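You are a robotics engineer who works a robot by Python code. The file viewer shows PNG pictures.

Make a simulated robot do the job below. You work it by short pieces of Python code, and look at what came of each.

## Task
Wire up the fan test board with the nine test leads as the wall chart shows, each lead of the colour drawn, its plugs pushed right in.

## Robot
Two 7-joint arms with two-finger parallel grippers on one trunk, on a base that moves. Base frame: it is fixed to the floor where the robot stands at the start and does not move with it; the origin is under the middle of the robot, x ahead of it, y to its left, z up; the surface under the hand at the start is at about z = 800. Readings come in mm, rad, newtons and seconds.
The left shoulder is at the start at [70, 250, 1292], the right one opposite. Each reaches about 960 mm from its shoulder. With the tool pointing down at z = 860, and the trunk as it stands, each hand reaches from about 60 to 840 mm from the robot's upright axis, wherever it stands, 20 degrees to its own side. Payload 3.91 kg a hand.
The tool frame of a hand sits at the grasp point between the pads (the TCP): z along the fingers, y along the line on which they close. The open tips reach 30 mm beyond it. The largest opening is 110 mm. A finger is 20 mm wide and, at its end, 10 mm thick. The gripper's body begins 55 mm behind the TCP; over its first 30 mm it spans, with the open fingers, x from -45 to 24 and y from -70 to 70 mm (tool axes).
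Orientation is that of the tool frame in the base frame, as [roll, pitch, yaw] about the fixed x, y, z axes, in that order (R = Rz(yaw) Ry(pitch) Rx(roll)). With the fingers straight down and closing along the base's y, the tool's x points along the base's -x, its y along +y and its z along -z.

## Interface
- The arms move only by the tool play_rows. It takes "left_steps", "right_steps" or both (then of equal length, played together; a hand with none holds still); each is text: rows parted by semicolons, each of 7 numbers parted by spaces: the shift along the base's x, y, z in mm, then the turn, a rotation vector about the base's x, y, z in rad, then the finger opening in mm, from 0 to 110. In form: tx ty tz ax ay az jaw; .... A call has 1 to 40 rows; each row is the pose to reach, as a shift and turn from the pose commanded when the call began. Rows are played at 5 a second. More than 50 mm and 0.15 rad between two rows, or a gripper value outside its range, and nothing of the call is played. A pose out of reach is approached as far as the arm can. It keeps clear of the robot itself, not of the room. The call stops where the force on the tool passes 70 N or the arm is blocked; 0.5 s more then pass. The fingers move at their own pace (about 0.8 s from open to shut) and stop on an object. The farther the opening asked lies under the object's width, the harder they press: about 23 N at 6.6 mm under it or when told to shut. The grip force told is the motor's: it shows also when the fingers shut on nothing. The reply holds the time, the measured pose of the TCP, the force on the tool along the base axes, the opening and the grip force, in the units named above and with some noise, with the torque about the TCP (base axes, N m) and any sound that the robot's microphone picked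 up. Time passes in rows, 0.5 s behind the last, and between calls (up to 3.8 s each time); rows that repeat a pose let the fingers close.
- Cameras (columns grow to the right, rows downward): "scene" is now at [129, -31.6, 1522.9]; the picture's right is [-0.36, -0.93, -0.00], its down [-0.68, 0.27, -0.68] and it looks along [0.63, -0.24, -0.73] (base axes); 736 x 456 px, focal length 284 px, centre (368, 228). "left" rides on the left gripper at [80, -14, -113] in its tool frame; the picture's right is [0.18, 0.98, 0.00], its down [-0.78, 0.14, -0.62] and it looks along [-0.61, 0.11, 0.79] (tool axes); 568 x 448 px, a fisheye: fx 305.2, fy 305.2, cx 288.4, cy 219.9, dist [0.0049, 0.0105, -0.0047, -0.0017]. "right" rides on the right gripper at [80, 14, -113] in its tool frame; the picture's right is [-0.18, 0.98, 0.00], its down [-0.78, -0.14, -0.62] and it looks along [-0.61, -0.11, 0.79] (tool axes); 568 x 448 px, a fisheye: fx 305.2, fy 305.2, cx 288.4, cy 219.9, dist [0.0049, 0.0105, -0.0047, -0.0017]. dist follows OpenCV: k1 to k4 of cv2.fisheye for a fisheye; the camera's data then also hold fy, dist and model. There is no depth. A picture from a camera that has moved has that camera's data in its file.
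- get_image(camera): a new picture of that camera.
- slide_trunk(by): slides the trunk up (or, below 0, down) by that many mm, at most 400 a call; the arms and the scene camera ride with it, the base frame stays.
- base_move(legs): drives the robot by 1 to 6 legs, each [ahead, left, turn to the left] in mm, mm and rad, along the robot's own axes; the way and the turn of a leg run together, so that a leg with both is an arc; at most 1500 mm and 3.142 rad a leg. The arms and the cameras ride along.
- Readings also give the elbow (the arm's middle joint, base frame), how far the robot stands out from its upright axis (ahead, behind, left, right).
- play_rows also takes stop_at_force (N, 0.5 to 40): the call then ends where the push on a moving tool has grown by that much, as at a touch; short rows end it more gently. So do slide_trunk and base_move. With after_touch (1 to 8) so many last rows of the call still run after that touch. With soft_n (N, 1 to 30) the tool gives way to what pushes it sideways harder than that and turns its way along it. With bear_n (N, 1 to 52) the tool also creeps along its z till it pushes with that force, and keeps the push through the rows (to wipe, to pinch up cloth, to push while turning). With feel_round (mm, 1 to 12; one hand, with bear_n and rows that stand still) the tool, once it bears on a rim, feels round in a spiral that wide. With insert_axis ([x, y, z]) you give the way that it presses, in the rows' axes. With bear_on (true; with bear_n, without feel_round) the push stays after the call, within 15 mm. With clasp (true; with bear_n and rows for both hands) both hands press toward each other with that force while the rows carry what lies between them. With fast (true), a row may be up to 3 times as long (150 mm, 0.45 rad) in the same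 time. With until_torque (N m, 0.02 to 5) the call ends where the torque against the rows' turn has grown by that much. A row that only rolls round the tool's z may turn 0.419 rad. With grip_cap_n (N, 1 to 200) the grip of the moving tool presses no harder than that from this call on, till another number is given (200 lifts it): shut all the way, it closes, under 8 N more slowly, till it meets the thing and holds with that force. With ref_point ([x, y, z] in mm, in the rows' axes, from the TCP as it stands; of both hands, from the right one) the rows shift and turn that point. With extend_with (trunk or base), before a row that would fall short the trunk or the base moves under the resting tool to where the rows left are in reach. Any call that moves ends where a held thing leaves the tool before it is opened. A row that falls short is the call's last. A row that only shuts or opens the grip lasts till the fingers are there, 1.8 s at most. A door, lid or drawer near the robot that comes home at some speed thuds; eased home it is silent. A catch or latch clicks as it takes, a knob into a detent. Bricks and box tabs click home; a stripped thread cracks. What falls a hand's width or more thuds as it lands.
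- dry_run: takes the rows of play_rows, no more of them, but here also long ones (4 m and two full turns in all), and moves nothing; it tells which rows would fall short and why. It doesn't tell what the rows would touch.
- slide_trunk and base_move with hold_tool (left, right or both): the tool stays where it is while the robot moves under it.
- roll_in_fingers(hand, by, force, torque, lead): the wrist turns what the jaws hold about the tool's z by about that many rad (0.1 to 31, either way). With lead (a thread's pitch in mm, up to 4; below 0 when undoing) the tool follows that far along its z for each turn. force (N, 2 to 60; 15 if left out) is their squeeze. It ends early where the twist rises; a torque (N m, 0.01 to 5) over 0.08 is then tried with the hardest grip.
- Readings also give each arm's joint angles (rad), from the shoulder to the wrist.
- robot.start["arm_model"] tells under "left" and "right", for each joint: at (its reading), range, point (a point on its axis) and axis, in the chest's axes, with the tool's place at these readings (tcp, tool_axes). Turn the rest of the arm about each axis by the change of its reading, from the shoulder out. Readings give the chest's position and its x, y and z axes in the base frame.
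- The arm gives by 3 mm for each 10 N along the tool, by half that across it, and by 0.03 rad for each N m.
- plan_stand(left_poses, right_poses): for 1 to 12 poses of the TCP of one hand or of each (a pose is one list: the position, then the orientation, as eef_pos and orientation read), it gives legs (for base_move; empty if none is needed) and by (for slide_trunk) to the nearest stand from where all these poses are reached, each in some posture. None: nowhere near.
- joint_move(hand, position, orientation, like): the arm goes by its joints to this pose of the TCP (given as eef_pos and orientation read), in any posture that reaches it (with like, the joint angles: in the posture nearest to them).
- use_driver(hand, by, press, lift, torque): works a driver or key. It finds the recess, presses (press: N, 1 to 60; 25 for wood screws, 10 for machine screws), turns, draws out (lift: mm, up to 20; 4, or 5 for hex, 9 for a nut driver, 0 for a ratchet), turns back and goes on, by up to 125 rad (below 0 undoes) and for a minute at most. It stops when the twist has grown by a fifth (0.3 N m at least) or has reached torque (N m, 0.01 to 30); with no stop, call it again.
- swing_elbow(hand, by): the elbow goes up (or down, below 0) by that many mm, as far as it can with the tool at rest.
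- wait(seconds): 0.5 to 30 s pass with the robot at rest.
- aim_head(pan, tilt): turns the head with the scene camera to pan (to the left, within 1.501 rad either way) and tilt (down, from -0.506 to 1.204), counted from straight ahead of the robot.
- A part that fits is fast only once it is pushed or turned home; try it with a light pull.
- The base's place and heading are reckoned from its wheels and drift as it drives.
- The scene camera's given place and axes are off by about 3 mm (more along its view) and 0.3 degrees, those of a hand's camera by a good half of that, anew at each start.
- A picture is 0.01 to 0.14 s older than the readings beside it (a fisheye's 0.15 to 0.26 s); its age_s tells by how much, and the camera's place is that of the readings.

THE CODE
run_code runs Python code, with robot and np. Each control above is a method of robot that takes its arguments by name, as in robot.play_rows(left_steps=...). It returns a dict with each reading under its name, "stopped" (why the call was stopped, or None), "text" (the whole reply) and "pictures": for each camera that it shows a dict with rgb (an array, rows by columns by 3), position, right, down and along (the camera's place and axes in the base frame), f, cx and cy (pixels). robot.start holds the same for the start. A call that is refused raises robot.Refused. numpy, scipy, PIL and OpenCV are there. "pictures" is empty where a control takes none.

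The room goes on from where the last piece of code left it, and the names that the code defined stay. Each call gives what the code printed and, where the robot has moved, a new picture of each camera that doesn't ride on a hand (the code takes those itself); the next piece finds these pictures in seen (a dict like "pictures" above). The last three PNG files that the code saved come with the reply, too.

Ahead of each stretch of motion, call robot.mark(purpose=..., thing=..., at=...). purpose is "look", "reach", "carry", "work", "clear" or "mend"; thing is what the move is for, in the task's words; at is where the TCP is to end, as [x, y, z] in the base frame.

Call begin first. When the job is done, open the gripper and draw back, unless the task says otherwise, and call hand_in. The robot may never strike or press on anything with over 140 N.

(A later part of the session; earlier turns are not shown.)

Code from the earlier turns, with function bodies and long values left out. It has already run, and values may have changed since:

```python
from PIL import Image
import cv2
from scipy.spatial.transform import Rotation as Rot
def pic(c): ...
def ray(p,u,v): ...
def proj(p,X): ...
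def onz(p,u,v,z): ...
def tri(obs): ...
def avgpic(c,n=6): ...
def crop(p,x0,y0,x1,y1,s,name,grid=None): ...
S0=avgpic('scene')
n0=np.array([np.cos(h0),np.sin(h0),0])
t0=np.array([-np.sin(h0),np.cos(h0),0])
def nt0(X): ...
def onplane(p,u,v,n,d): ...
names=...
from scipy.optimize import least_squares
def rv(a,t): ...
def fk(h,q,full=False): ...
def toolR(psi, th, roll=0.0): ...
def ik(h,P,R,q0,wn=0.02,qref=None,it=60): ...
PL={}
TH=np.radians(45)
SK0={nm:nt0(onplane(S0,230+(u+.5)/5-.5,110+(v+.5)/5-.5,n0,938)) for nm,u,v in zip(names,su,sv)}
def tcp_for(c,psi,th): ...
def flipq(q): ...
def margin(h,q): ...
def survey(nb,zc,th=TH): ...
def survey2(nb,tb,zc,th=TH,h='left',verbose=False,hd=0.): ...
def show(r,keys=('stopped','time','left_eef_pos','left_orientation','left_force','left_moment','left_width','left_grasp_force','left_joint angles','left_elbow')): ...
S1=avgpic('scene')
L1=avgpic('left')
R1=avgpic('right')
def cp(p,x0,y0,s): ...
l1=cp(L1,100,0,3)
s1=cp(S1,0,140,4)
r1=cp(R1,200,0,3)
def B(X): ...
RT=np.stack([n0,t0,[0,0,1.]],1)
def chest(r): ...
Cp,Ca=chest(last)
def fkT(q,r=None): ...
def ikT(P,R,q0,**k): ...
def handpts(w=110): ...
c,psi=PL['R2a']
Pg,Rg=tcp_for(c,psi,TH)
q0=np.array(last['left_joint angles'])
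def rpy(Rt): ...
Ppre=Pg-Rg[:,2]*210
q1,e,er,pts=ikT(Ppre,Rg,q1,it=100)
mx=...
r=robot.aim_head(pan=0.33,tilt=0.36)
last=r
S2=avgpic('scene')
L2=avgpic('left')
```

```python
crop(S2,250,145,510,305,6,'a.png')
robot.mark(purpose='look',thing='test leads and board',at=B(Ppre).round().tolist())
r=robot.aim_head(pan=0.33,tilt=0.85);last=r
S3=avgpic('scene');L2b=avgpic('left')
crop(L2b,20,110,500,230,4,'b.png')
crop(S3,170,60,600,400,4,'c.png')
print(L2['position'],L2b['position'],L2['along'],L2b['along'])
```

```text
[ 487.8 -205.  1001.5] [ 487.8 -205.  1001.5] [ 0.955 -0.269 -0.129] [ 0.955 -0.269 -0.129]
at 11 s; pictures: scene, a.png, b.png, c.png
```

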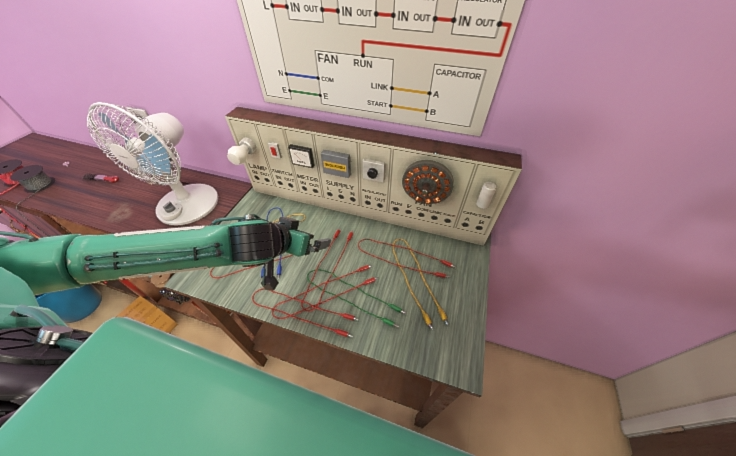

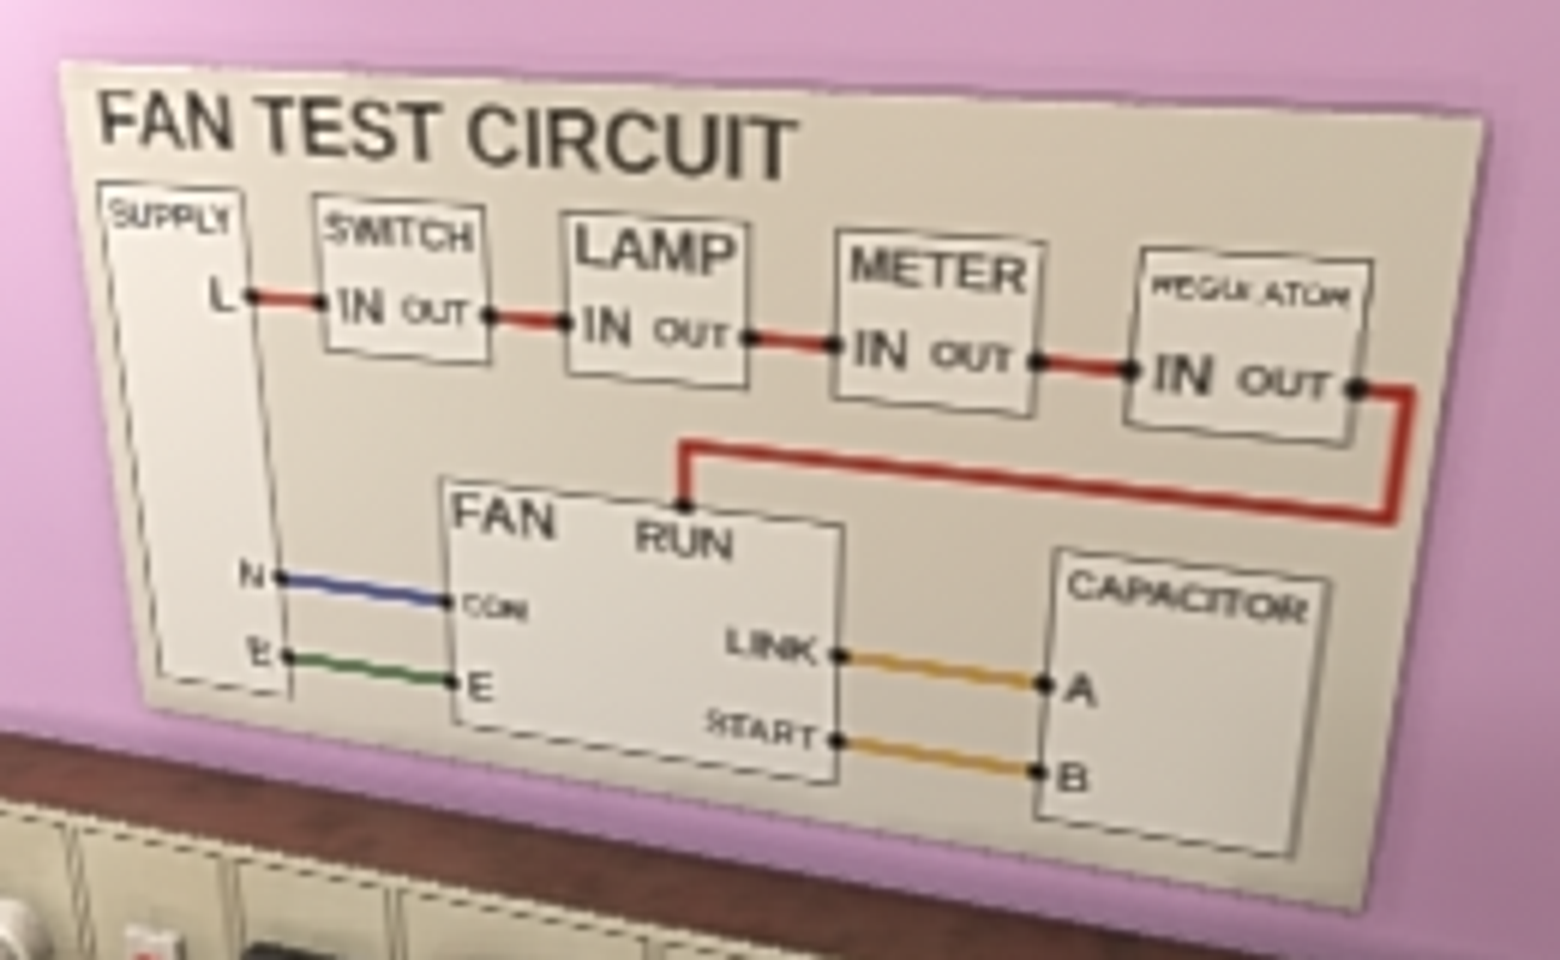

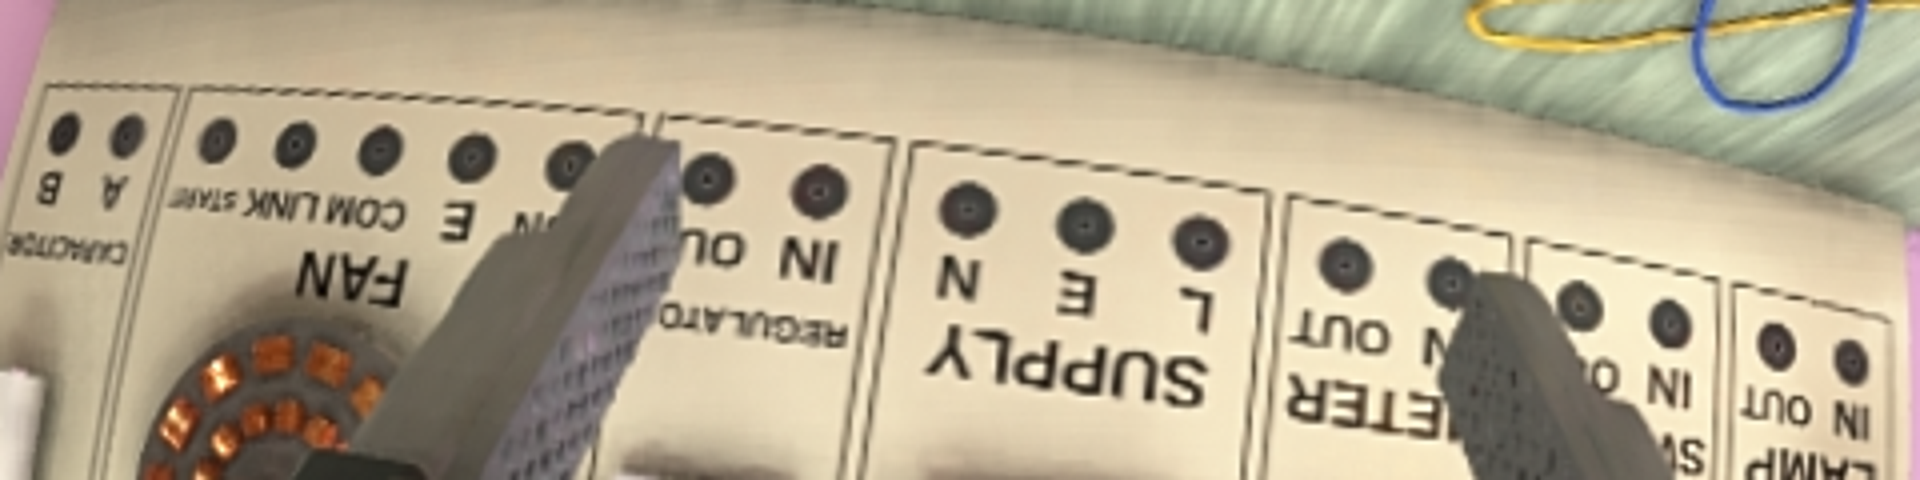

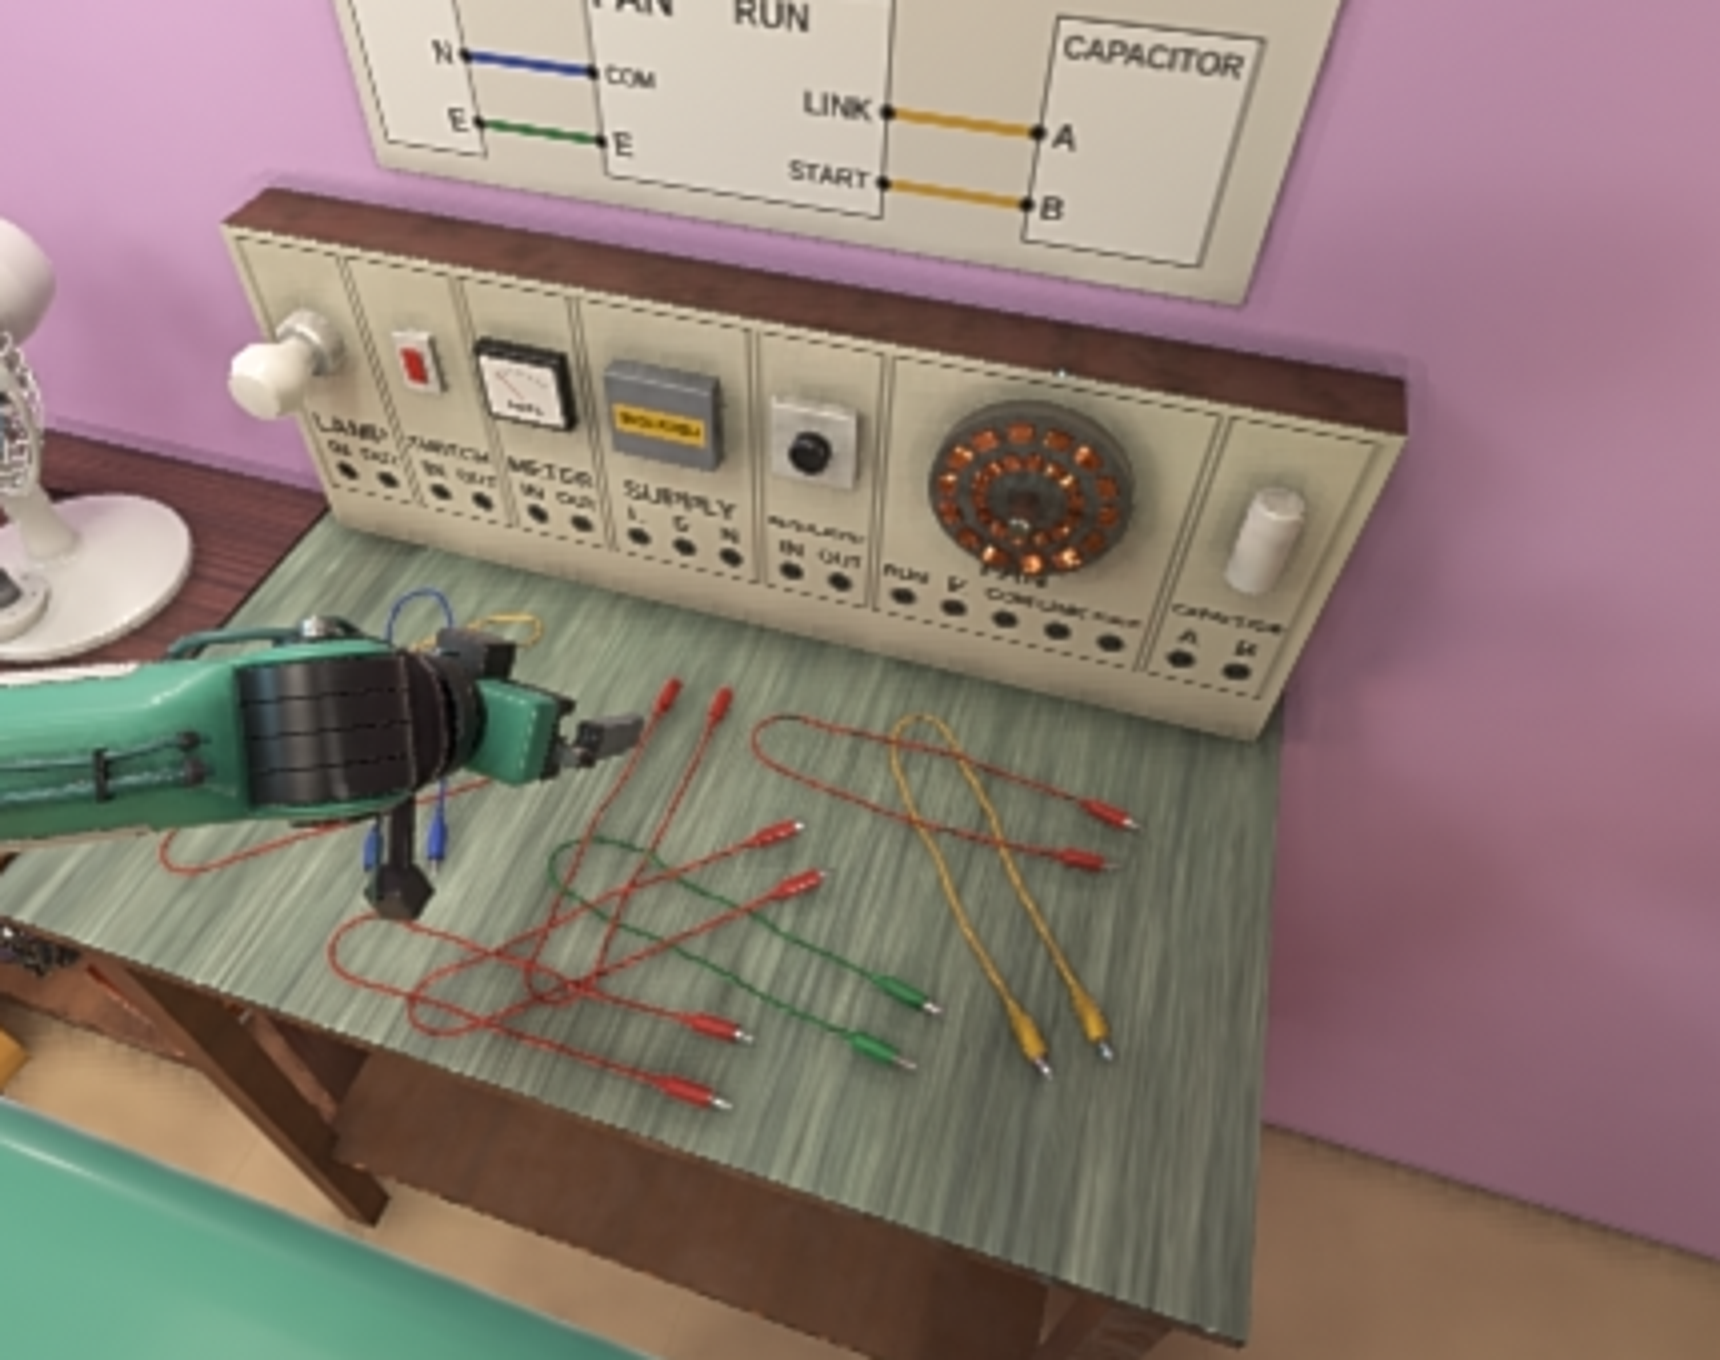

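```python
from scipy import ndimage as ndi
def blob(p,u,v,rad):
    g=p['rgb'].astype(float).mean(2);R=int(rad*1.6+3)
    for it in range(2):
        x0,y0=int(round(u))-R,int(round(v))-R
        if x0<0 or y0<0 or x0+2*R+1>g.shape[1] or y0+2*R+1>g.shape[0]: return None
        w=g[y0:y0+2*R+1,x0:x0+2*R+1]
        W=cv2.resize(w,None,fx=4,fy=4,interpolation=cv2.INTER_CUBIC)
        bg=np.percentile(w,80);c=W.shape[0]//2;k=max(3,int(rad*4*0.6));dk=np.percentile(W[c-k:c+k,c-k:c+k],25)
        m=ndi.binary_fill_holes(W<(bg+dk)/2);lab,n=ndi.label(m)
        if n==0: return None
        cs=np.array(ndi.center_of_mass(m,lab,range(1,n+1)));ar=ndi.sum(m,lab,range(1,n+1))
        i=np.argmin(np.hypot(*(cs-c).T)+1e3*(ar<rad*rad*16*0.8));mm=lab==i+1
        if mm[0].any() or mm[-1].any() or mm[:,0].any() or mm[:,-1].any(): return None
        u=x0+(cs[i,1]+.5)/4-.5;v=y0+(cs[i,0]+.5)/4-.5
    return u,v,np.sqrt(ar[i]/16/np.pi)
OBS=[]  # (cam,pic,name,u,v)
def add(cam,p,f,d,rad):
    for k,uv in d.items():
        _,u,v=f(*uv);b=blob(p,u,v,rad)
        if b is None or np.hypot(b[0]-u,b[1]-v)>1.2: print('skip',cam,k,b,u,v);continue
        OBS.append((cam,p,k,b[0],b[1]))
add('left',L2b,cp(L2b,20,110,4),dict(B=(65,133),A=(127,135),START=(218,140),LINK=(295,144),COM=(380,150),FE=(472,157),REG_IN=(819,191),N=(968,209),SE=(1084,225),L=(1201,242),MET_OUT=(1345,265),SW_IN=(1670,323),LAMP_OUT=(1776,346),LAMP_IN=(1850,361)),6)
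add('left',L1,l1,dict(B=(437,592),A=(497,599),START=(571,609),LINK=(630,617),COM=(687,625),FE=(743,633),RUN=(797,642),L=(1051,680),MET_OUT=(1099,688),MET_IN=(1134,694),SW_OUT=(1176,701),SW_IN=(1206,706),LAMP_OUT=(1242,712),LAMP_IN=(1268,716)),3.5)
add('scene',S3,cp(S3,170,60,4),dict(zip(names,[(347,470),(387,479),(440,491),(482,500),(537,513),(581,523),(638,536),(683,546),(730,557),(791,570),(839,581),(903,595),(953,607),(1004,618),(1056,630),(1109,642),(1180,658),(1236,671)])),2.7)
add('scene',S1,s1,dict(zip(names,[(60,660),(143,637),(243,609),(319,589),(413,563),(483,543),(573,518),(640,500),(706,482),(787,459),(848,442),(926,421),(984,405),(1041,389),(1096,374),(1149,359),(1217,341),(1268,327)])),3)
add('right',R1,r1,dict(START=(955,662),A=(917,669),B=(878,677)) if False else {},3)
def corr(p,x):
    A=np.stack([p['right'],p['down'],p['along']],1)
    U,S_,Vt=np.linalg.svd(A);A=U@Vt
    q=dict(p);q['position']=p['position']+A@x[:3];A=A@Rot.from_rotvec(x[3:6]).as_matrix()
    q['right'],q['down'],q['along']=A.T;return q
def sockpos(x):
    return {k:np.array([x[0]+x[1]*(x[3+i]+69)/400,x[3+i],x[2]]) for i,k in enumerate(names)}
def res(x):
    S=sockpos(x);cam={'left':x[21:27],'scene':x[27:33]};o=[];cache={}
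    for c,p,k,u,v in OBS:
        if id(p) not in cache: cache[id(p)]=corr(p,cam[c])
        o+=list((proj(cache[id(p)],B(S[k]))-[u,v])/0.3)
    o+=list(x[21:24]/1.5)+list(x[24:27]/0.003)+list(x[27:30]/3)+list(x[30:33]/0.005)
    return np.array(o)
x0=np.r_[936,0,870,[SK0[k][1] for k in names],np.zeros(12)]
f=least_squares(res,x0,x_scale=np.r_[np.ones(21),[1,1,1,.002,.002,.002]*2]);X=f.x
print(X[:3],X[3:21],np.diff(X[3:21]),X[21:27],X[27:33],sep='\n')
rr=f.fun[:-12].reshape(-1,2)*.3
for p in (L2b,L1,S3,S1): 
    m=[o[1] is p for o in OBS];print(rr[m].mean(0),rr[m].std(0))
```

```text
[929.995  -2.4   876.452]
[ 313.275  272.375  219.605  178.573  125.646   84.518   31.646   -9.302  -50.419 -102.954 -143.777 -196.579 -237.765 -278.768 -319.803 -360.722 -413.604
 -454.593]
[-40.9   -52.769 -41.032 -52.927 -41.128 -52.873 -40.948 -41.117 -52.535 -40.823 -52.802 -41.186 -41.003 -41.036 -40.919 -52.881 -40.99 ]
[ 0.34   0.717 -5.361 -0.004  0.     0.001]
[ 1.765 -0.805  3.347 -0.001  0.001  0.002]
[-0.029 -0.026] [0.067 0.031]
[0.03  0.036] [0.077 0.076]
[0.008 0.   ] [0.054 0.027]
[-0.002 -0.001] [0.025 0.03 ]
at 11 s; pictures: none, as the robot has not moved
```

```python
CAM={'left':X[21:27].copy(),'scene':X[27:33].copy(),'right':np.zeros(6)}
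SK=sockpos(X)
crop(L2b,335,20,425,90,14,'a.png');crop(L2b,230,50,320,105,14,'b.png');crop(L2b,440,240,540,330,10,'c.png')
```

```text
at 11 s; pictures: a.png, b.png, c.png
```

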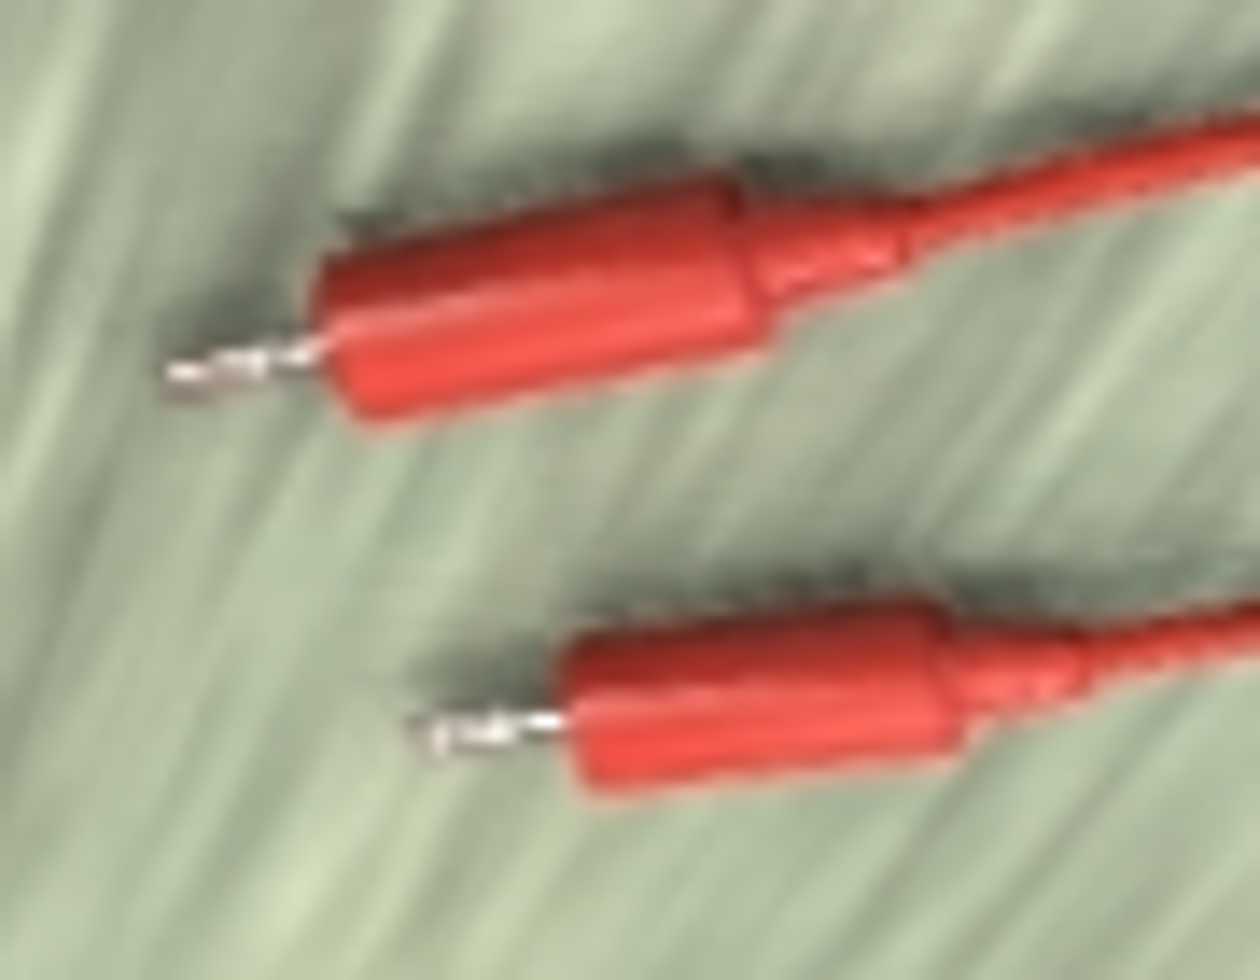

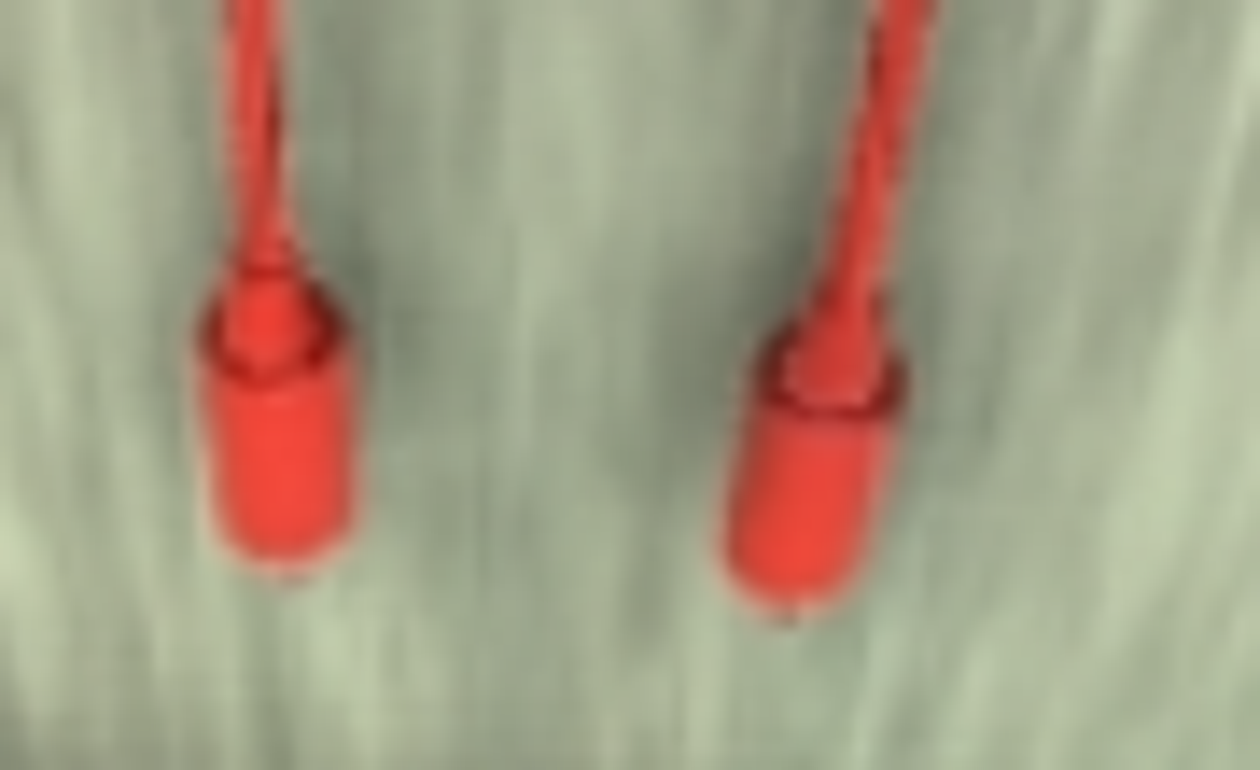

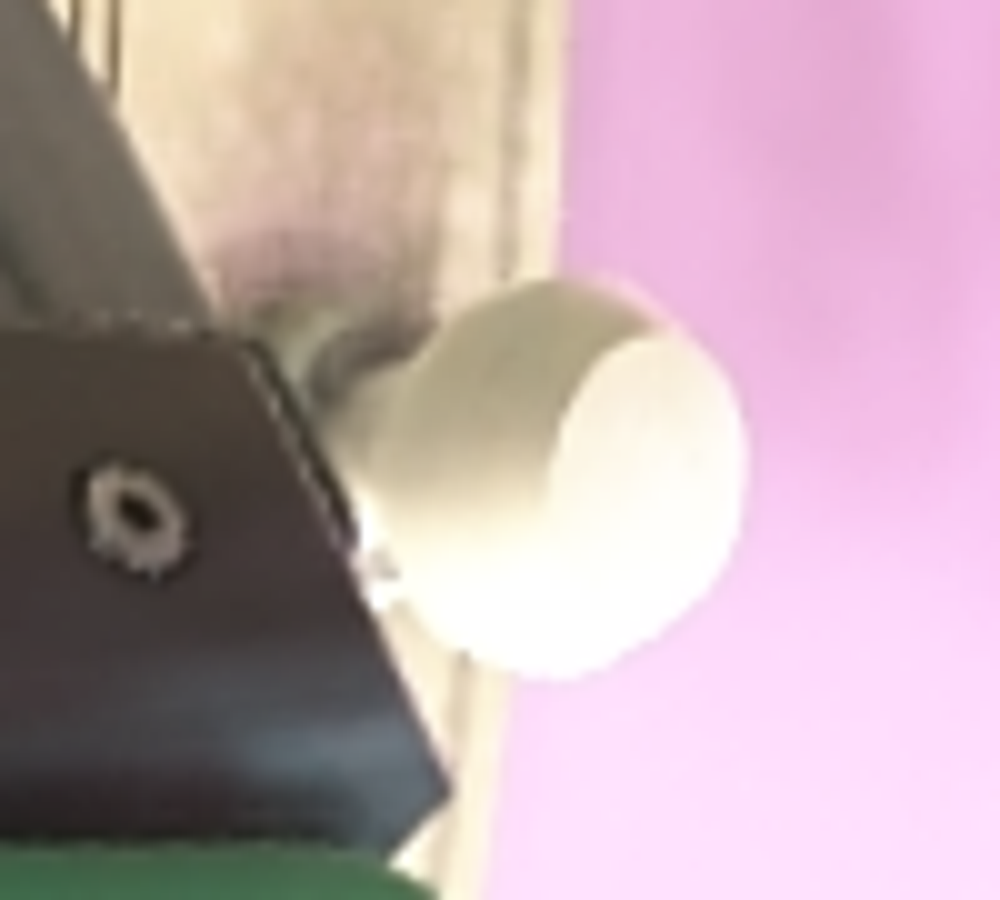

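```python
def colmap(rgb,col):
    a=rgb.astype(float);R,G,Bc=a[...,0],a[...,1],a[...,2];mx=a.max(-1)+10
    m={'R':(R-np.maximum(G,Bc))/mx/0.55,'Y':(np.minimum(R,G*1.25)-Bc-0.18*mx)/mx/0.5,'B':(Bc-np.maximum(R,G))/mx/0.42,'G':(G-np.maximum(R,Bc)-0.06*mx)/mx/0.36}[col]
    return np.clip(m,0,1)
DIM=dict(L=28.,r=6.,Ls=11.,r2=4.,r3=2.6,rc=1.7,Lp=17.)
ang=np.linspace(0,2*np.pi,24,endpoint=False)
def axis_of(psi,pit): return np.array([np.cos(psi)*np.cos(pit),np.sin(psi)*np.cos(pit),np.sin(pit)])
def plugparts(c,a,D):
    e1=np.cross([0,0,1],a);e1/=np.linalg.norm(e1);e2=np.cross(a,e1)
    ring=lambda s,r:c+a*s+r*(np.outer(np.cos(ang),e1)+np.outer(np.sin(ang),e2))
    h=D['L']/2
    return [np.vstack([ring(h,D['r']),ring(-h,D['r'])]),np.vstack([ring(-h,D['r2']),ring(-h-D['Ls'],D['r3'])]),np.vstack([ring(-h-D['Ls'],D['rc']),ring(-h-D['Ls']-12,D['rc'])]),np.vstack([ring(h,1.9),ring(h+D['Lp'],1.9)])]
def render(p,parts,box,ss=6,blur=0.7):
    x0,y0,x1,y1=box;im=np.zeros(((y1-y0)*ss,(x1-x0)*ss),np.uint8)
    for P in parts:
        uv=(proj(p,P@RT.T)-[x0,y0]+.5)*ss-.5
        hull=cv2.convexHull((uv*16).round().astype(np.int32))
        cv2.fillConvexPoly(im,hull,255,cv2.LINE_8,4)
    im=cv2.resize(im.astype(np.float32)/255,(x1-x0,y1-y0),interpolation=cv2.INTER_AREA)
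    return cv2.GaussianBlur(im,(0,0),blur)
def boxof(p,c,a,D,m=6):
    uv=proj(p,np.vstack(plugparts(c,a,D)[:2])@RT.T);H,W=p['rgb'].shape[:2]
    return (max(0,int(uv[:,0].min()-m)),max(0,int(uv[:,1].min()-m)),min(W,int(uv[:,0].max()+m+1)),min(H,int(uv[:,1].max()+m+1)))
def lsq(fun,x0,steps,it=25,prior=None):
    x=np.array(x0,float);steps=np.array(steps,float);lam=1e-2;r=fun(x);c=r@r
    for i in range(it):
        J=np.stack([(fun(x+np.eye(len(x))[j]*steps[j])-fun(x-np.eye(len(x))[j]*steps[j]))/2 for j in range(len(x))],1)
        ok=False
        for k in range(6):
            H=J.T@J;d=-np.linalg.solve(H+lam*np.diag(np.diag(H)+1e-9),J.T@r);xn=x+d*steps;rn=fun(xn)
            if rn@rn<c: ok=True;break
            lam*=5
        if not ok: break
        x,r,c=xn,rn,rn@rn;lam/=4
        if np.abs(d).max()<0.03: break
    return x,c
def fitplug(pics,col,c,psi,z=None,pit=0.,freez=False,freepit=False,freedim=False):
    c=np.array(c,float)
    if z is not None: c[2]=z
    x=np.array([c[0],c[1],psi,c[2],pit,DIM['L'],DIM['r'],DIM['Ls']]);free=[0,1,2]+([3] if freez else [])+([4] if freepit else [])+([5,6,7] if freedim else [])
    st=np.array([.3,.3,.02,.3,.02,.3,.15,.5])
    def un(y):
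        xx=x.copy();xx[free]=y;D=dict(DIM,L=xx[5],r=xx[6],Ls=xx[7]);return np.array([xx[0],xx[1],xx[3]]),axis_of(xx[2],xx[4]),D
    for blur,m,sc in ((3.,16,4),(0.7,4,1)):
        cc,a,D=un(x[free]);bs=[boxof(p,cc,a,D,m) for p in pics]
        tg=[colmap(p['rgb'][b[1]:b[3],b[0]:b[2]],col).astype(np.float32) for p,b in zip(pics,bs)]
        if blur>1: tg=[cv2.GaussianBlur(t,(0,0),blur) for t in tg]
        def fun(y):
            cc,a,D=un(y);pp=plugparts(cc,a,D)[:3]
            return np.concatenate([(render(p,pp,b,blur=blur)-t).ravel() for p,b,t in zip(pics,bs,tg)]).astype(float)
        if blur>1:
            y,cost=lsq(lambda y:fun(np.r_[y,x[free][3:]]),x[free][:3],st[:3]*sc);x[:3]=y
        else:
            y,cost=lsq(fun,x[free],st[free]);x[free]=y
    return x,cost/sum(t.sum() for t in tg)
def overlay(p,c,a,D=None,m=14,size=520):
    D=D or DIM;b=boxof(p,c,a,D,m);s=max(2,size//max(b[2]-b[0],b[3]-b[1]))
    im=cv2.resize(p['rgb'][b[1]:b[3],b[0]:b[2]],None,fx=s,fy=s,interpolation=cv2.INTER_CUBIC)
    for P in plugparts(c,a,D):
        uv=(proj(p,P@RT.T)-[b[0],b[1]]+.5)*s-.5
        cv2.polylines(im,[cv2.convexHull(uv.round().astype(np.int32))],True,(0,255,255),1)
    return im
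def sheet(ims,name):
    H=max(i.shape[0] for i in ims);out=np.hstack([np.pad(i,((0,H-i.shape[0]),(0,4),(0,0))) for i in ims]);Image.fromarray(out).save(name)
cL1,cL2,cS3=corr(L1,CAM['left']),corr(L2b,CAM['left']),corr(S3,CAM['scene'])
ims=[]
for k in ['R1a','R1b','R2a','R2b','R3a','R5a','R5b']:
    c,psi=PL[k];x,cost=fitplug([cL1,cL2],'R',c+[-5,-3,0],psi,z=812,freez=True,freepit=True,freedim=True)
    print(k,x,np.degrees(x[[2,4]]),round(cost,3))
    if k in('R1b','R2a'):
        D=dict(DIM,L=x[5],r=x[6],Ls=x[7]);ims+=[overlay(p,x[[0,1,3]],axis_of(x[2],x[4]),D,size=420) for p in(cL1,cL2)]
sheet(ims,'a.png')
```

```text
R1a [764.832  67.268  -0.859 808.048  -0.059  27.735   6.14   12.441] [-49.213  -3.406] 0.008
R1b [729.649  38.937  -0.789 807.771  -0.079  27.784   6.144  12.129] [-45.205  -4.502] 0.008
R2a [828.637 -30.818  -0.037 807.433   0.021  27.104   6.081  19.737] [-2.113  1.209] 0.007
R2b [832.636 -74.951   0.016 807.278   0.007  27.032   6.216  17.398] [0.888 0.398] 0.007
R3a [ 728.904 -157.639   -0.825  808.116   -0.024   27.433    6.177   14.696] [-47.256  -1.356] 0.005
R5a [ 823.873 -388.258   -1.787  808.127    0.021   27.725    6.228   15.96 ] [-102.403    1.188] 0.009
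R5b [ 777.894 -376.278   -1.472  808.063   -0.014   27.905    6.328   19.895] [-84.346  -0.821] 0.011
at 11 s; pictures: a.png
```

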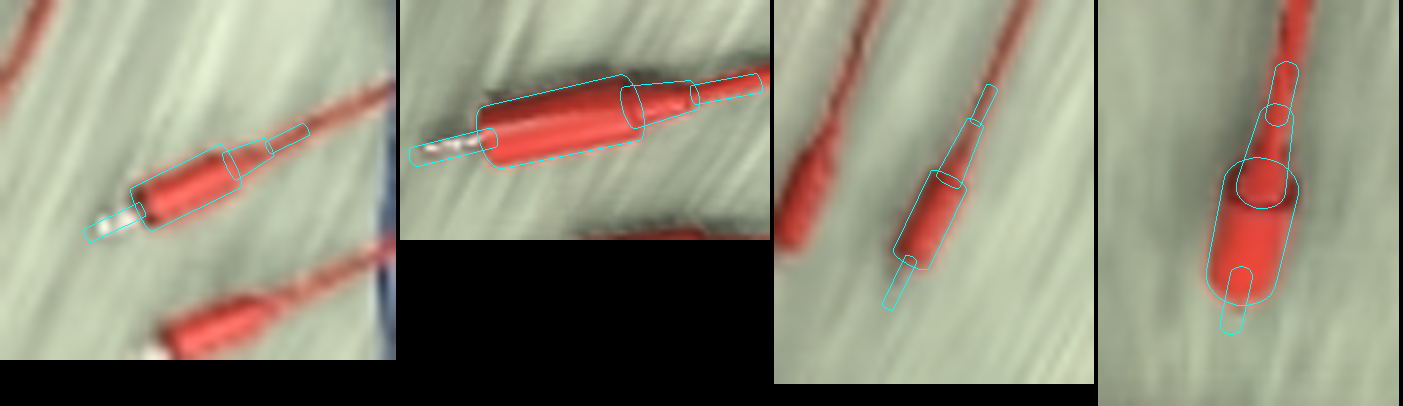

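```python
DIM.update(L=27.5,r=6.1,Ls=12.,Lp=16.)
cS1=corr(S1,CAM['scene'])
a2=cp(cL2,440,240,10);s3=cp(cS3,170,60,4);l1c=cp(cL1,100,0,3);s1c=cp(cS1,0,140,4);l2=cp(cL2,0,0,2)
for nm,obs in dict(cap=[a2(648,455),s3(253,392)],bulb=[a2(560,478),s3(268,379),l1c(1374,766)],shaft=[s3(1018,524),l1c(742,710),l2(153,472)],knob=[s3(808,454),s1c(722,337)],
    supplyBL=[s3(611,452),l2(627,487)],supplyBR=[s3(712,470),l2(499,472)],meterBL=[s3(483,415),l2(781,511)]).items():
    Xp,e=tri(obs);print(nm,nt0(Xp),e)
print('lamp t',(SK['LAMP_IN'][1]+SK['LAMP_OUT'][1])/2)
# the hand's own outline, seen by the scene camera
P=nt0(np.array(last['left_eef_pos']));Rt=RT.T@Rot.from_euler('xyz',last['left_orientation']).as_matrix()
b=(220,195,345,305);s=10
im=cv2.resize(S3['rgb'][b[1]:b[3],b[0]:b[2]],None,fx=s,fy=s,interpolation=cv2.INTER_CUBIC)
def drawbox(im,p,b,s,P,Rt,lo,hi,col):
    C=np.array([[x,y,z] for x in(lo[0],hi[0]) for y in(lo[1],hi[1]) for z in(lo[2],hi[2])],float)
    uv=((proj(p,(P+C@Rt.T)@RT.T)-b[:2]+.5)*s).astype(int)
    for i in range(8):
        for j in(1,2,4):
            if not i&j: cv2.line(im,tuple(uv[i].tolist()),tuple(uv[i|j].tolist()),col,1)
drawbox(im,cS3,np.array(b),s,P,Rt,(-24,-70,-100),(24,70,-55),(255,255,0))
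drawbox(im,cS3,np.array(b),s,P,Rt,(-10,-65,-30),(10,-55,30),(0,255,255))
drawbox(im,cS3,np.array(b),s,P,Rt,(-45,-20,-100),(-24,20,-70),(255,0,255))
Image.fromarray(im).save('a.png')
# right hand as seen in the first pictures
P=nt0(np.array(robot.start['right_eef_pos']));Rt=RT.T@Rot.from_euler('xyz',robot.start['right_orientation']).as_matrix()
b=(500,0,736,220);s=5;cS0=corr(S0,CAM['scene'])
im=cv2.resize(S0['rgb'][b[1]:b[3],b[0]:b[2]],None,fx=s,fy=s,interpolation=cv2.INTER_CUBIC)
drawbox(im,cS0,np.array(b),s,P,Rt,(-24,-65,-100),(24,65,-55),(255,255,0))
drawbox(im,cS0,np.array(b),s,P,Rt,(-10,55,-30),(10,65,30),(0,255,255))
drawbox(im,cS0,np.array(b),s,P,Rt,(-45,-20,-100),(-24,20,-70),(255,0,255))
drawbox(im,cS0,np.array(b),s,P,Rt,(-40,-40,-140),(40,40,-100),(255,255,255))
drawbox(im,cS0,np.array(b),s,P,Rt,(72,0,-140),(104,32,-105),(255,0,0))
Image.fromarray(im).save('b.png')
```

```text
cap [ 851.918  300.38  1012.229] [0.3, 0.3]
bulb [ 863.017  293.439 1016.823] [0.5, 1.3, 0.9]
shaft [ 880.722 -278.454 1017.503] [0.5, 3.6, 3.3]
knob [ 914.059 -121.32  1011.775] [0.3, 0.3]
supplyBL [906.121  31.343 980.83 ] [1.5, 1.5]
supplyBR [908.262 -49.997 981.935] [1.9, 1.9]
meterBL [913.449 142.241 984.375] [2.3, 2.3]
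lamp t 292.8247773748768
at 11 s; pictures: a.png, b.png
```

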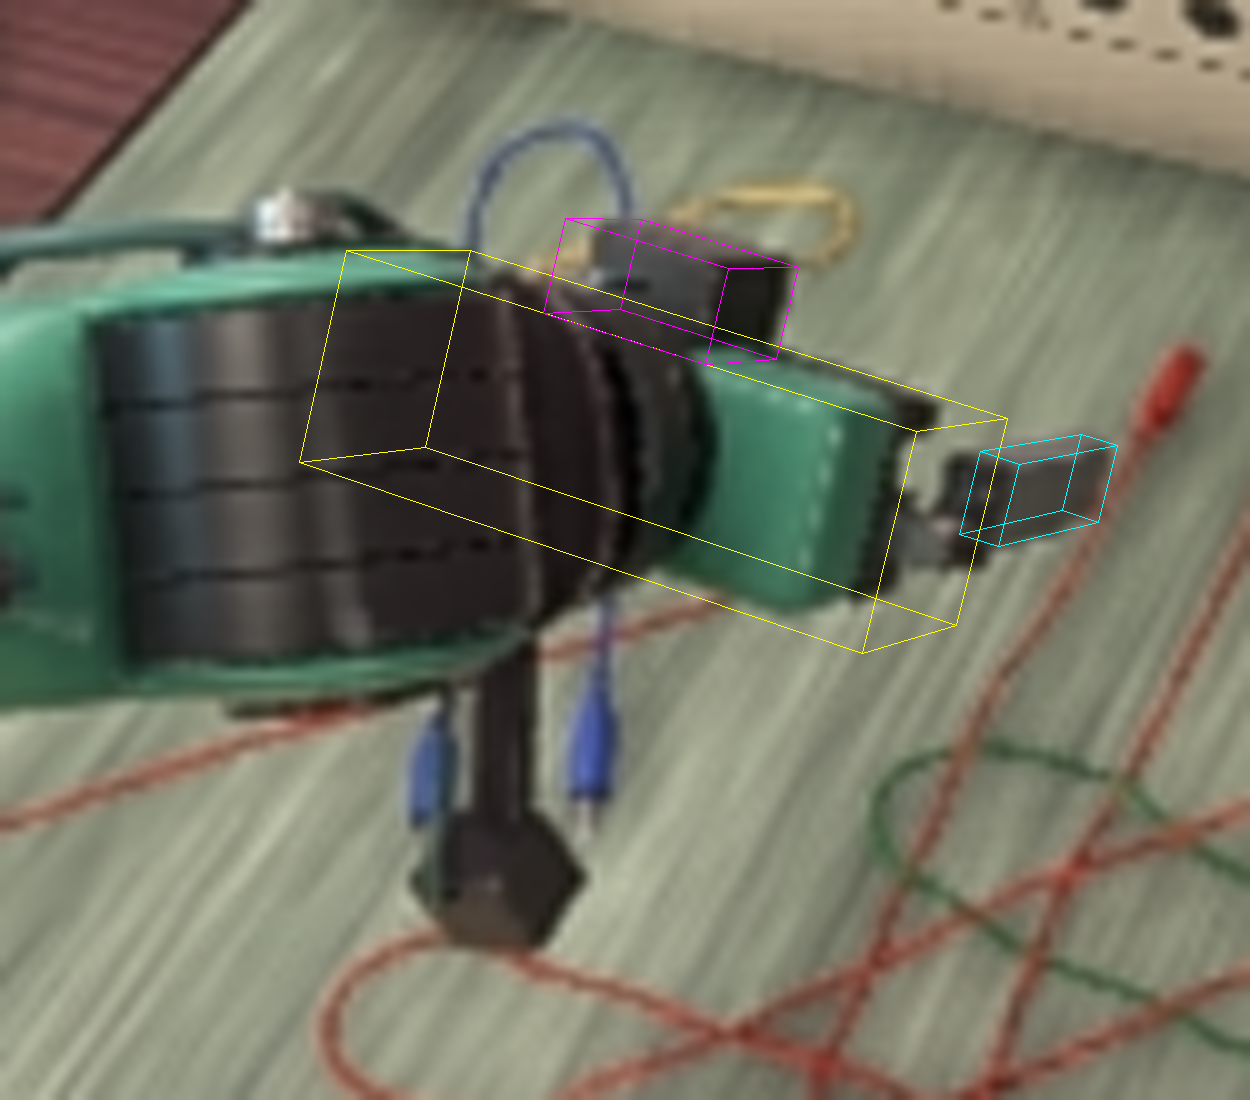

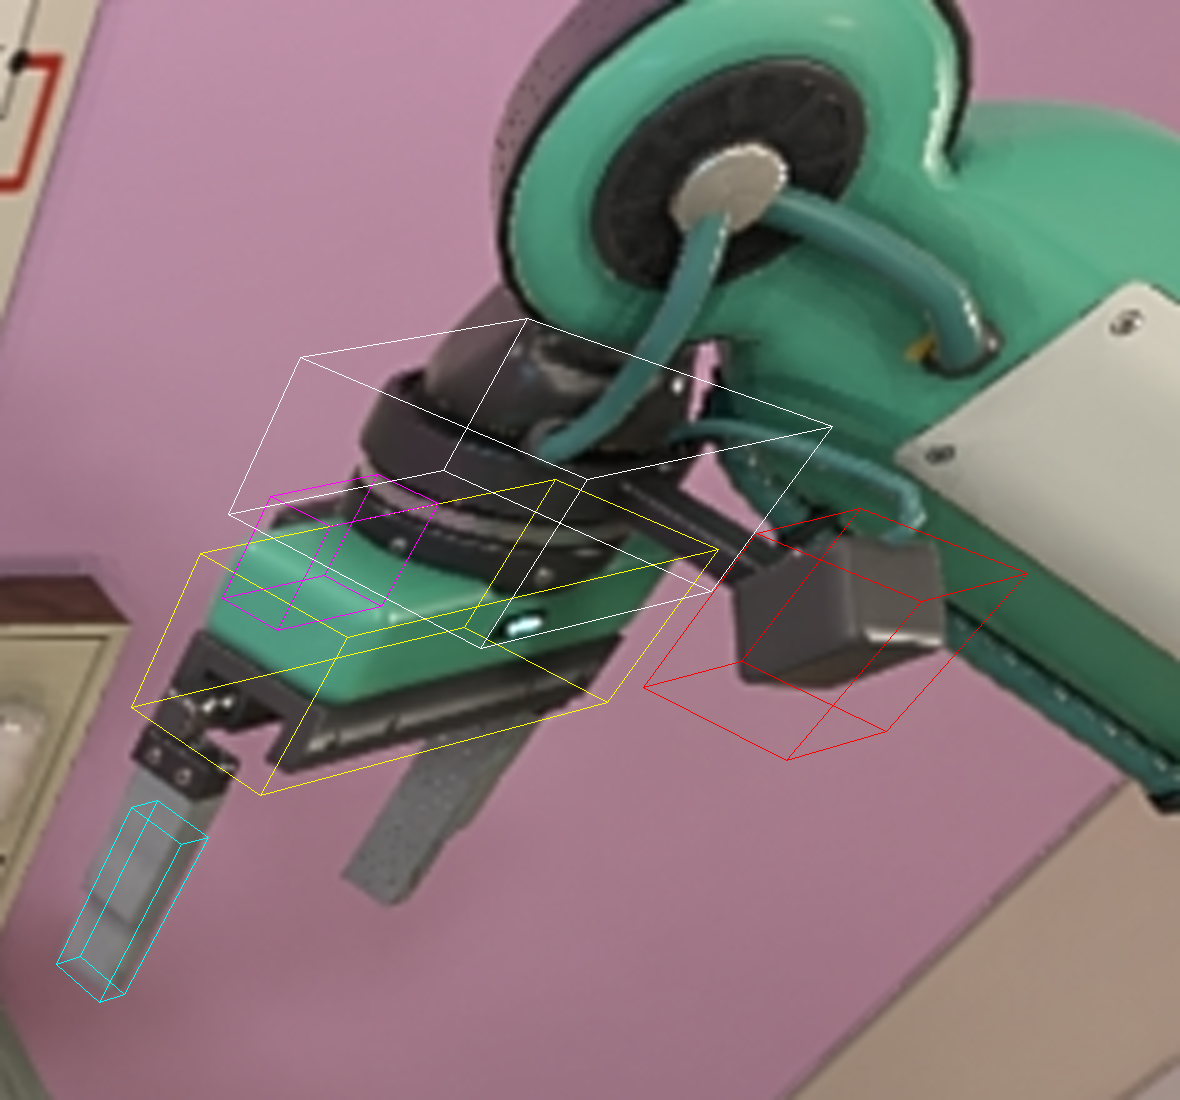

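```python
ZT=801.6;ZA=807.8
def boxpts(lo,hi,st=5):
    ax=[np.linspace(l,h,max(2,int((h-l)/st)+1)) for l,h in zip(lo,hi)]
    G=np.stack(np.meshgrid(*ax,indexing='ij'),-1).reshape(-1,3)
    m=np.zeros(len(G),bool)
    for i in range(3): m|=(G[:,i]==ax[i][0])|(G[:,i]==ax[i][-1])
    return G[m]
def cylpts(r,z0,z1):
    return np.array([[r*np.cos(a),r*np.sin(a),z] for a in np.linspace(0,6.283,36) for z in np.arange(z0,z1+1,6)])
def hand(w):
    P=[boxpts((-24,-57,-97),(24,57,-55)),boxpts((-45,-20,-97),(-24,20,-66)),cylpts(38,-135,-97),cylpts(52,-240,-135),boxpts((68,-32,-142),(102,2,-102))]
    for s in(1,-1):
        for (z0,z1,th_) in((5,30,10),(-55,5,18)):
            ys=sorted([s*w/2,s*(w/2+th_)]);P.append(boxpts((-10,ys[0],z0),(10,ys[1],z1),3))
    return np.vstack(P)
BACK=5.;DROP=5.
def grip_offset(th):
    # plug centre in the tool frame
    R=toolR(0,th);return np.array([10,0,30.])+R.T@np.array([BACK,0,DROP])
def pose_for(c,psi,th=TH,roll=0.):
    R=toolR(psi,th,roll);return np.array(c)-R@grip_offset(th),R
def segdist(P,a,b):
    a=np.array(a,float);b=np.array(b,float);s=np.clip((P-a)@(b-a)/((b-a)@(b-a)),0,1);return np.linalg.norm(P-a-np.outer(s,b-a),axis=1)
def lampd(P): return min((segdist(P,(866,293,1015),(858,293,1015))-29).min(),(segdist(P,(925,293,1015),(870,293,1015))-24).min())
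for k in ['LAMP_IN','LAMP_OUT','SW_IN','SW_OUT']:
    for ro in [-45,-30,0,20,30,45,55,65]:
        P,R=pose_for(SK[k]-[13.75,0,0],0,TH,np.radians(ro));H=P+hand(22)@R.T
        nb={j:round((segdist(H,SK[j],SK[j]-[40,0,0])-6.1).min()) for j in names[:5] if j!=k and abs(SK[j][1]-SK[k][1])<100}
        print(k,ro,'lamp',round(lampd(H)),'table',round(H[:,2].min()-ZT),'board',round(SK[k][0]-H[:,0].max(),1),nb,'wrist t',round((P-190*R[:,2])[1]))
cS2=corr(S2,CAM['scene'])
print('fan hub',[nt0(x) if i==0 else x for i,x in enumerate(tri([(cS0,150,189),(cS3,110,156)]))])
```

```text
LAMP_IN -45 lamp 26 table 56 board 4.6 {'LAMP_OUT': 19, 'SW_IN': 70} wrist t 425
LAMP_IN -30 lamp 3 table 60 board 4.6 {'LAMP_OUT': 15, 'SW_IN': 67} wrist t 392
LAMP_IN 0 lamp -14 table 70 board 4.6 {'LAMP_OUT': 11, 'SW_IN': 60} wrist t 313
LAMP_IN 20 lamp -13 table 63 board 4.6 {'LAMP_OUT': 3, 'SW_IN': 48} wrist t 259
LAMP_IN 30 lamp -3 table 60 board 4.6 {'LAMP_OUT': 0, 'SW_IN': 35} wrist t 234
LAMP_IN 45 lamp 1 table 56 board 4.6 {'LAMP_OUT': -6, 'SW_IN': 16} wrist t 202
LAMP_IN 55 lamp 16 table 54 board 4.6 {'LAMP_OUT': -6, 'SW_IN': 10} wrist t 184
LAMP_IN 65 lamp 31 table 42 board 4.6 {'LAMP_OUT': -6, 'SW_IN': 10} wrist t 170
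LAMP_OUT -45 lamp 0 table 56 board 4.6 {'LAMP_IN': -6, 'SW_IN': 30, 'SW_OUT': 70} wrist t 384
LAMP_OUT -30 lamp -3 table 60 board 4.6 {'LAMP_IN': 0, 'SW_IN': 27, 'SW_OUT': 67} wrist t 351
LAMP_OUT 0 lamp -14 table 70 board 4.6 {'LAMP_IN': 11, 'SW_IN': 21, 'SW_OUT': 60} wrist t 272
LAMP_OUT 20 lamp -6 table 63 board 4.6 {'LAMP_IN': 14, 'SW_IN': 14, 'SW_OUT': 48} wrist t 218
LAMP_OUT 30 lamp 3 table 60 board 4.6 {'LAMP_IN': 15, 'SW_IN': 11, 'SW_OUT': 35} wrist t 194
LAMP_OUT 45 lamp 27 table 56 board 4.6 {'LAMP_IN': 19, 'SW_IN': 2, 'SW_OUT': 16} wrist t 161
LAMP_OUT 55 lamp 39 table 54 board 4.6 {'LAMP_IN': 23, 'SW_IN': -5, 'SW_OUT': 10} wrist t 143
LAMP_OUT 65 lamp 50 table 42 board 4.6 {'LAMP_IN': 26, 'SW_IN': -3, 'SW_OUT': 10} wrist t 130
SW_IN -45 lamp 5 table 56 board 4.6 {'LAMP_IN': 15, 'LAMP_OUT': 2, 'SW_OUT': 19, 'MET_IN': 70} wrist t 331
SW_IN -30 lamp -5 table 60 board 4.6 {'LAMP_IN': 35, 'LAMP_OUT': 11, 'SW_OUT': 15, 'MET_IN': 67} wrist t 298
SW_IN 0 lamp 8 table 70 board 4.6 {'LAMP_IN': 60, 'LAMP_OUT': 21, 'SW_OUT': 11, 'MET_IN': 60} wrist t 220
SW_IN 20 lamp 31 table 63 board 4.6 {'LAMP_IN': 66, 'LAMP_OUT': 25, 'SW_OUT': 3, 'MET_IN': 48} wrist t 166
SW_IN 30 lamp 47 table 60 board 4.6 {'LAMP_IN': 67, 'LAMP_OUT': 27, 'SW_OUT': 0, 'MET_IN': 35} wrist t 141
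SW_IN 45 lamp 65 table 56 board 4.6 {'LAMP_IN': 70, 'LAMP_OUT': 30, 'SW_OUT': -6, 'MET_IN': 16} wrist t 108
SW_IN 55 lamp 75 table 54 board 4.6 {'LAMP_IN': 73, 'LAMP_OUT': 33, 'SW_OUT': -5, 'MET_IN': 10} wrist t 90
SW_IN 65 lamp 85 table 42 board 4.6 {'LAMP_IN': 76, 'LAMP_OUT': 37, 'SW_OUT': -6, 'MET_IN': 11} wrist t 77
SW_OUT -45 lamp 4 table 56 board 4.6 {'LAMP_OUT': 15, 'SW_IN': -6, 'MET_IN': 30} wrist t 290
SW_OUT -30 lamp 7 table 60 board 4.6 {'LAMP_OUT': 35, 'SW_IN': 0, 'MET_IN': 27} wrist t 257
SW_OUT 0 lamp 37 table 70 board 4.6 {'LAMP_OUT': 60, 'SW_IN': 11, 'MET_IN': 21} wrist t 179
SW_OUT 20 lamp 69 table 63 board 4.6 {'LAMP_OUT': 66, 'SW_IN': 14, 'MET_IN': 15} wrist t 125
SW_OUT 30 lamp 82 table 60 board 4.6 {'LAMP_OUT': 67, 'SW_IN': 15, 'MET_IN': 11} wrist t 100
SW_OUT 45 lamp 97 table 56 board 4.6 {'LAMP_OUT': 70, 'SW_IN': 19, 'MET_IN': 2} wrist t 67
SW_OUT 55 lamp 108 table 54 board 4.6 {'LAMP_OUT': 73, 'SW_IN': 23, 'MET_IN': -5} wrist t 49
SW_OUT 65 lamp 120 table 42 board 4.6 {'LAMP_OUT': 76, 'SW_IN': 26, 'MET_IN': -3} wrist t 36
fan hub [array([ 671.136,  507.747, 1092.126]), [0.4, 0.4]]
at 11 s; pictures: none, as the robot has not moved
```

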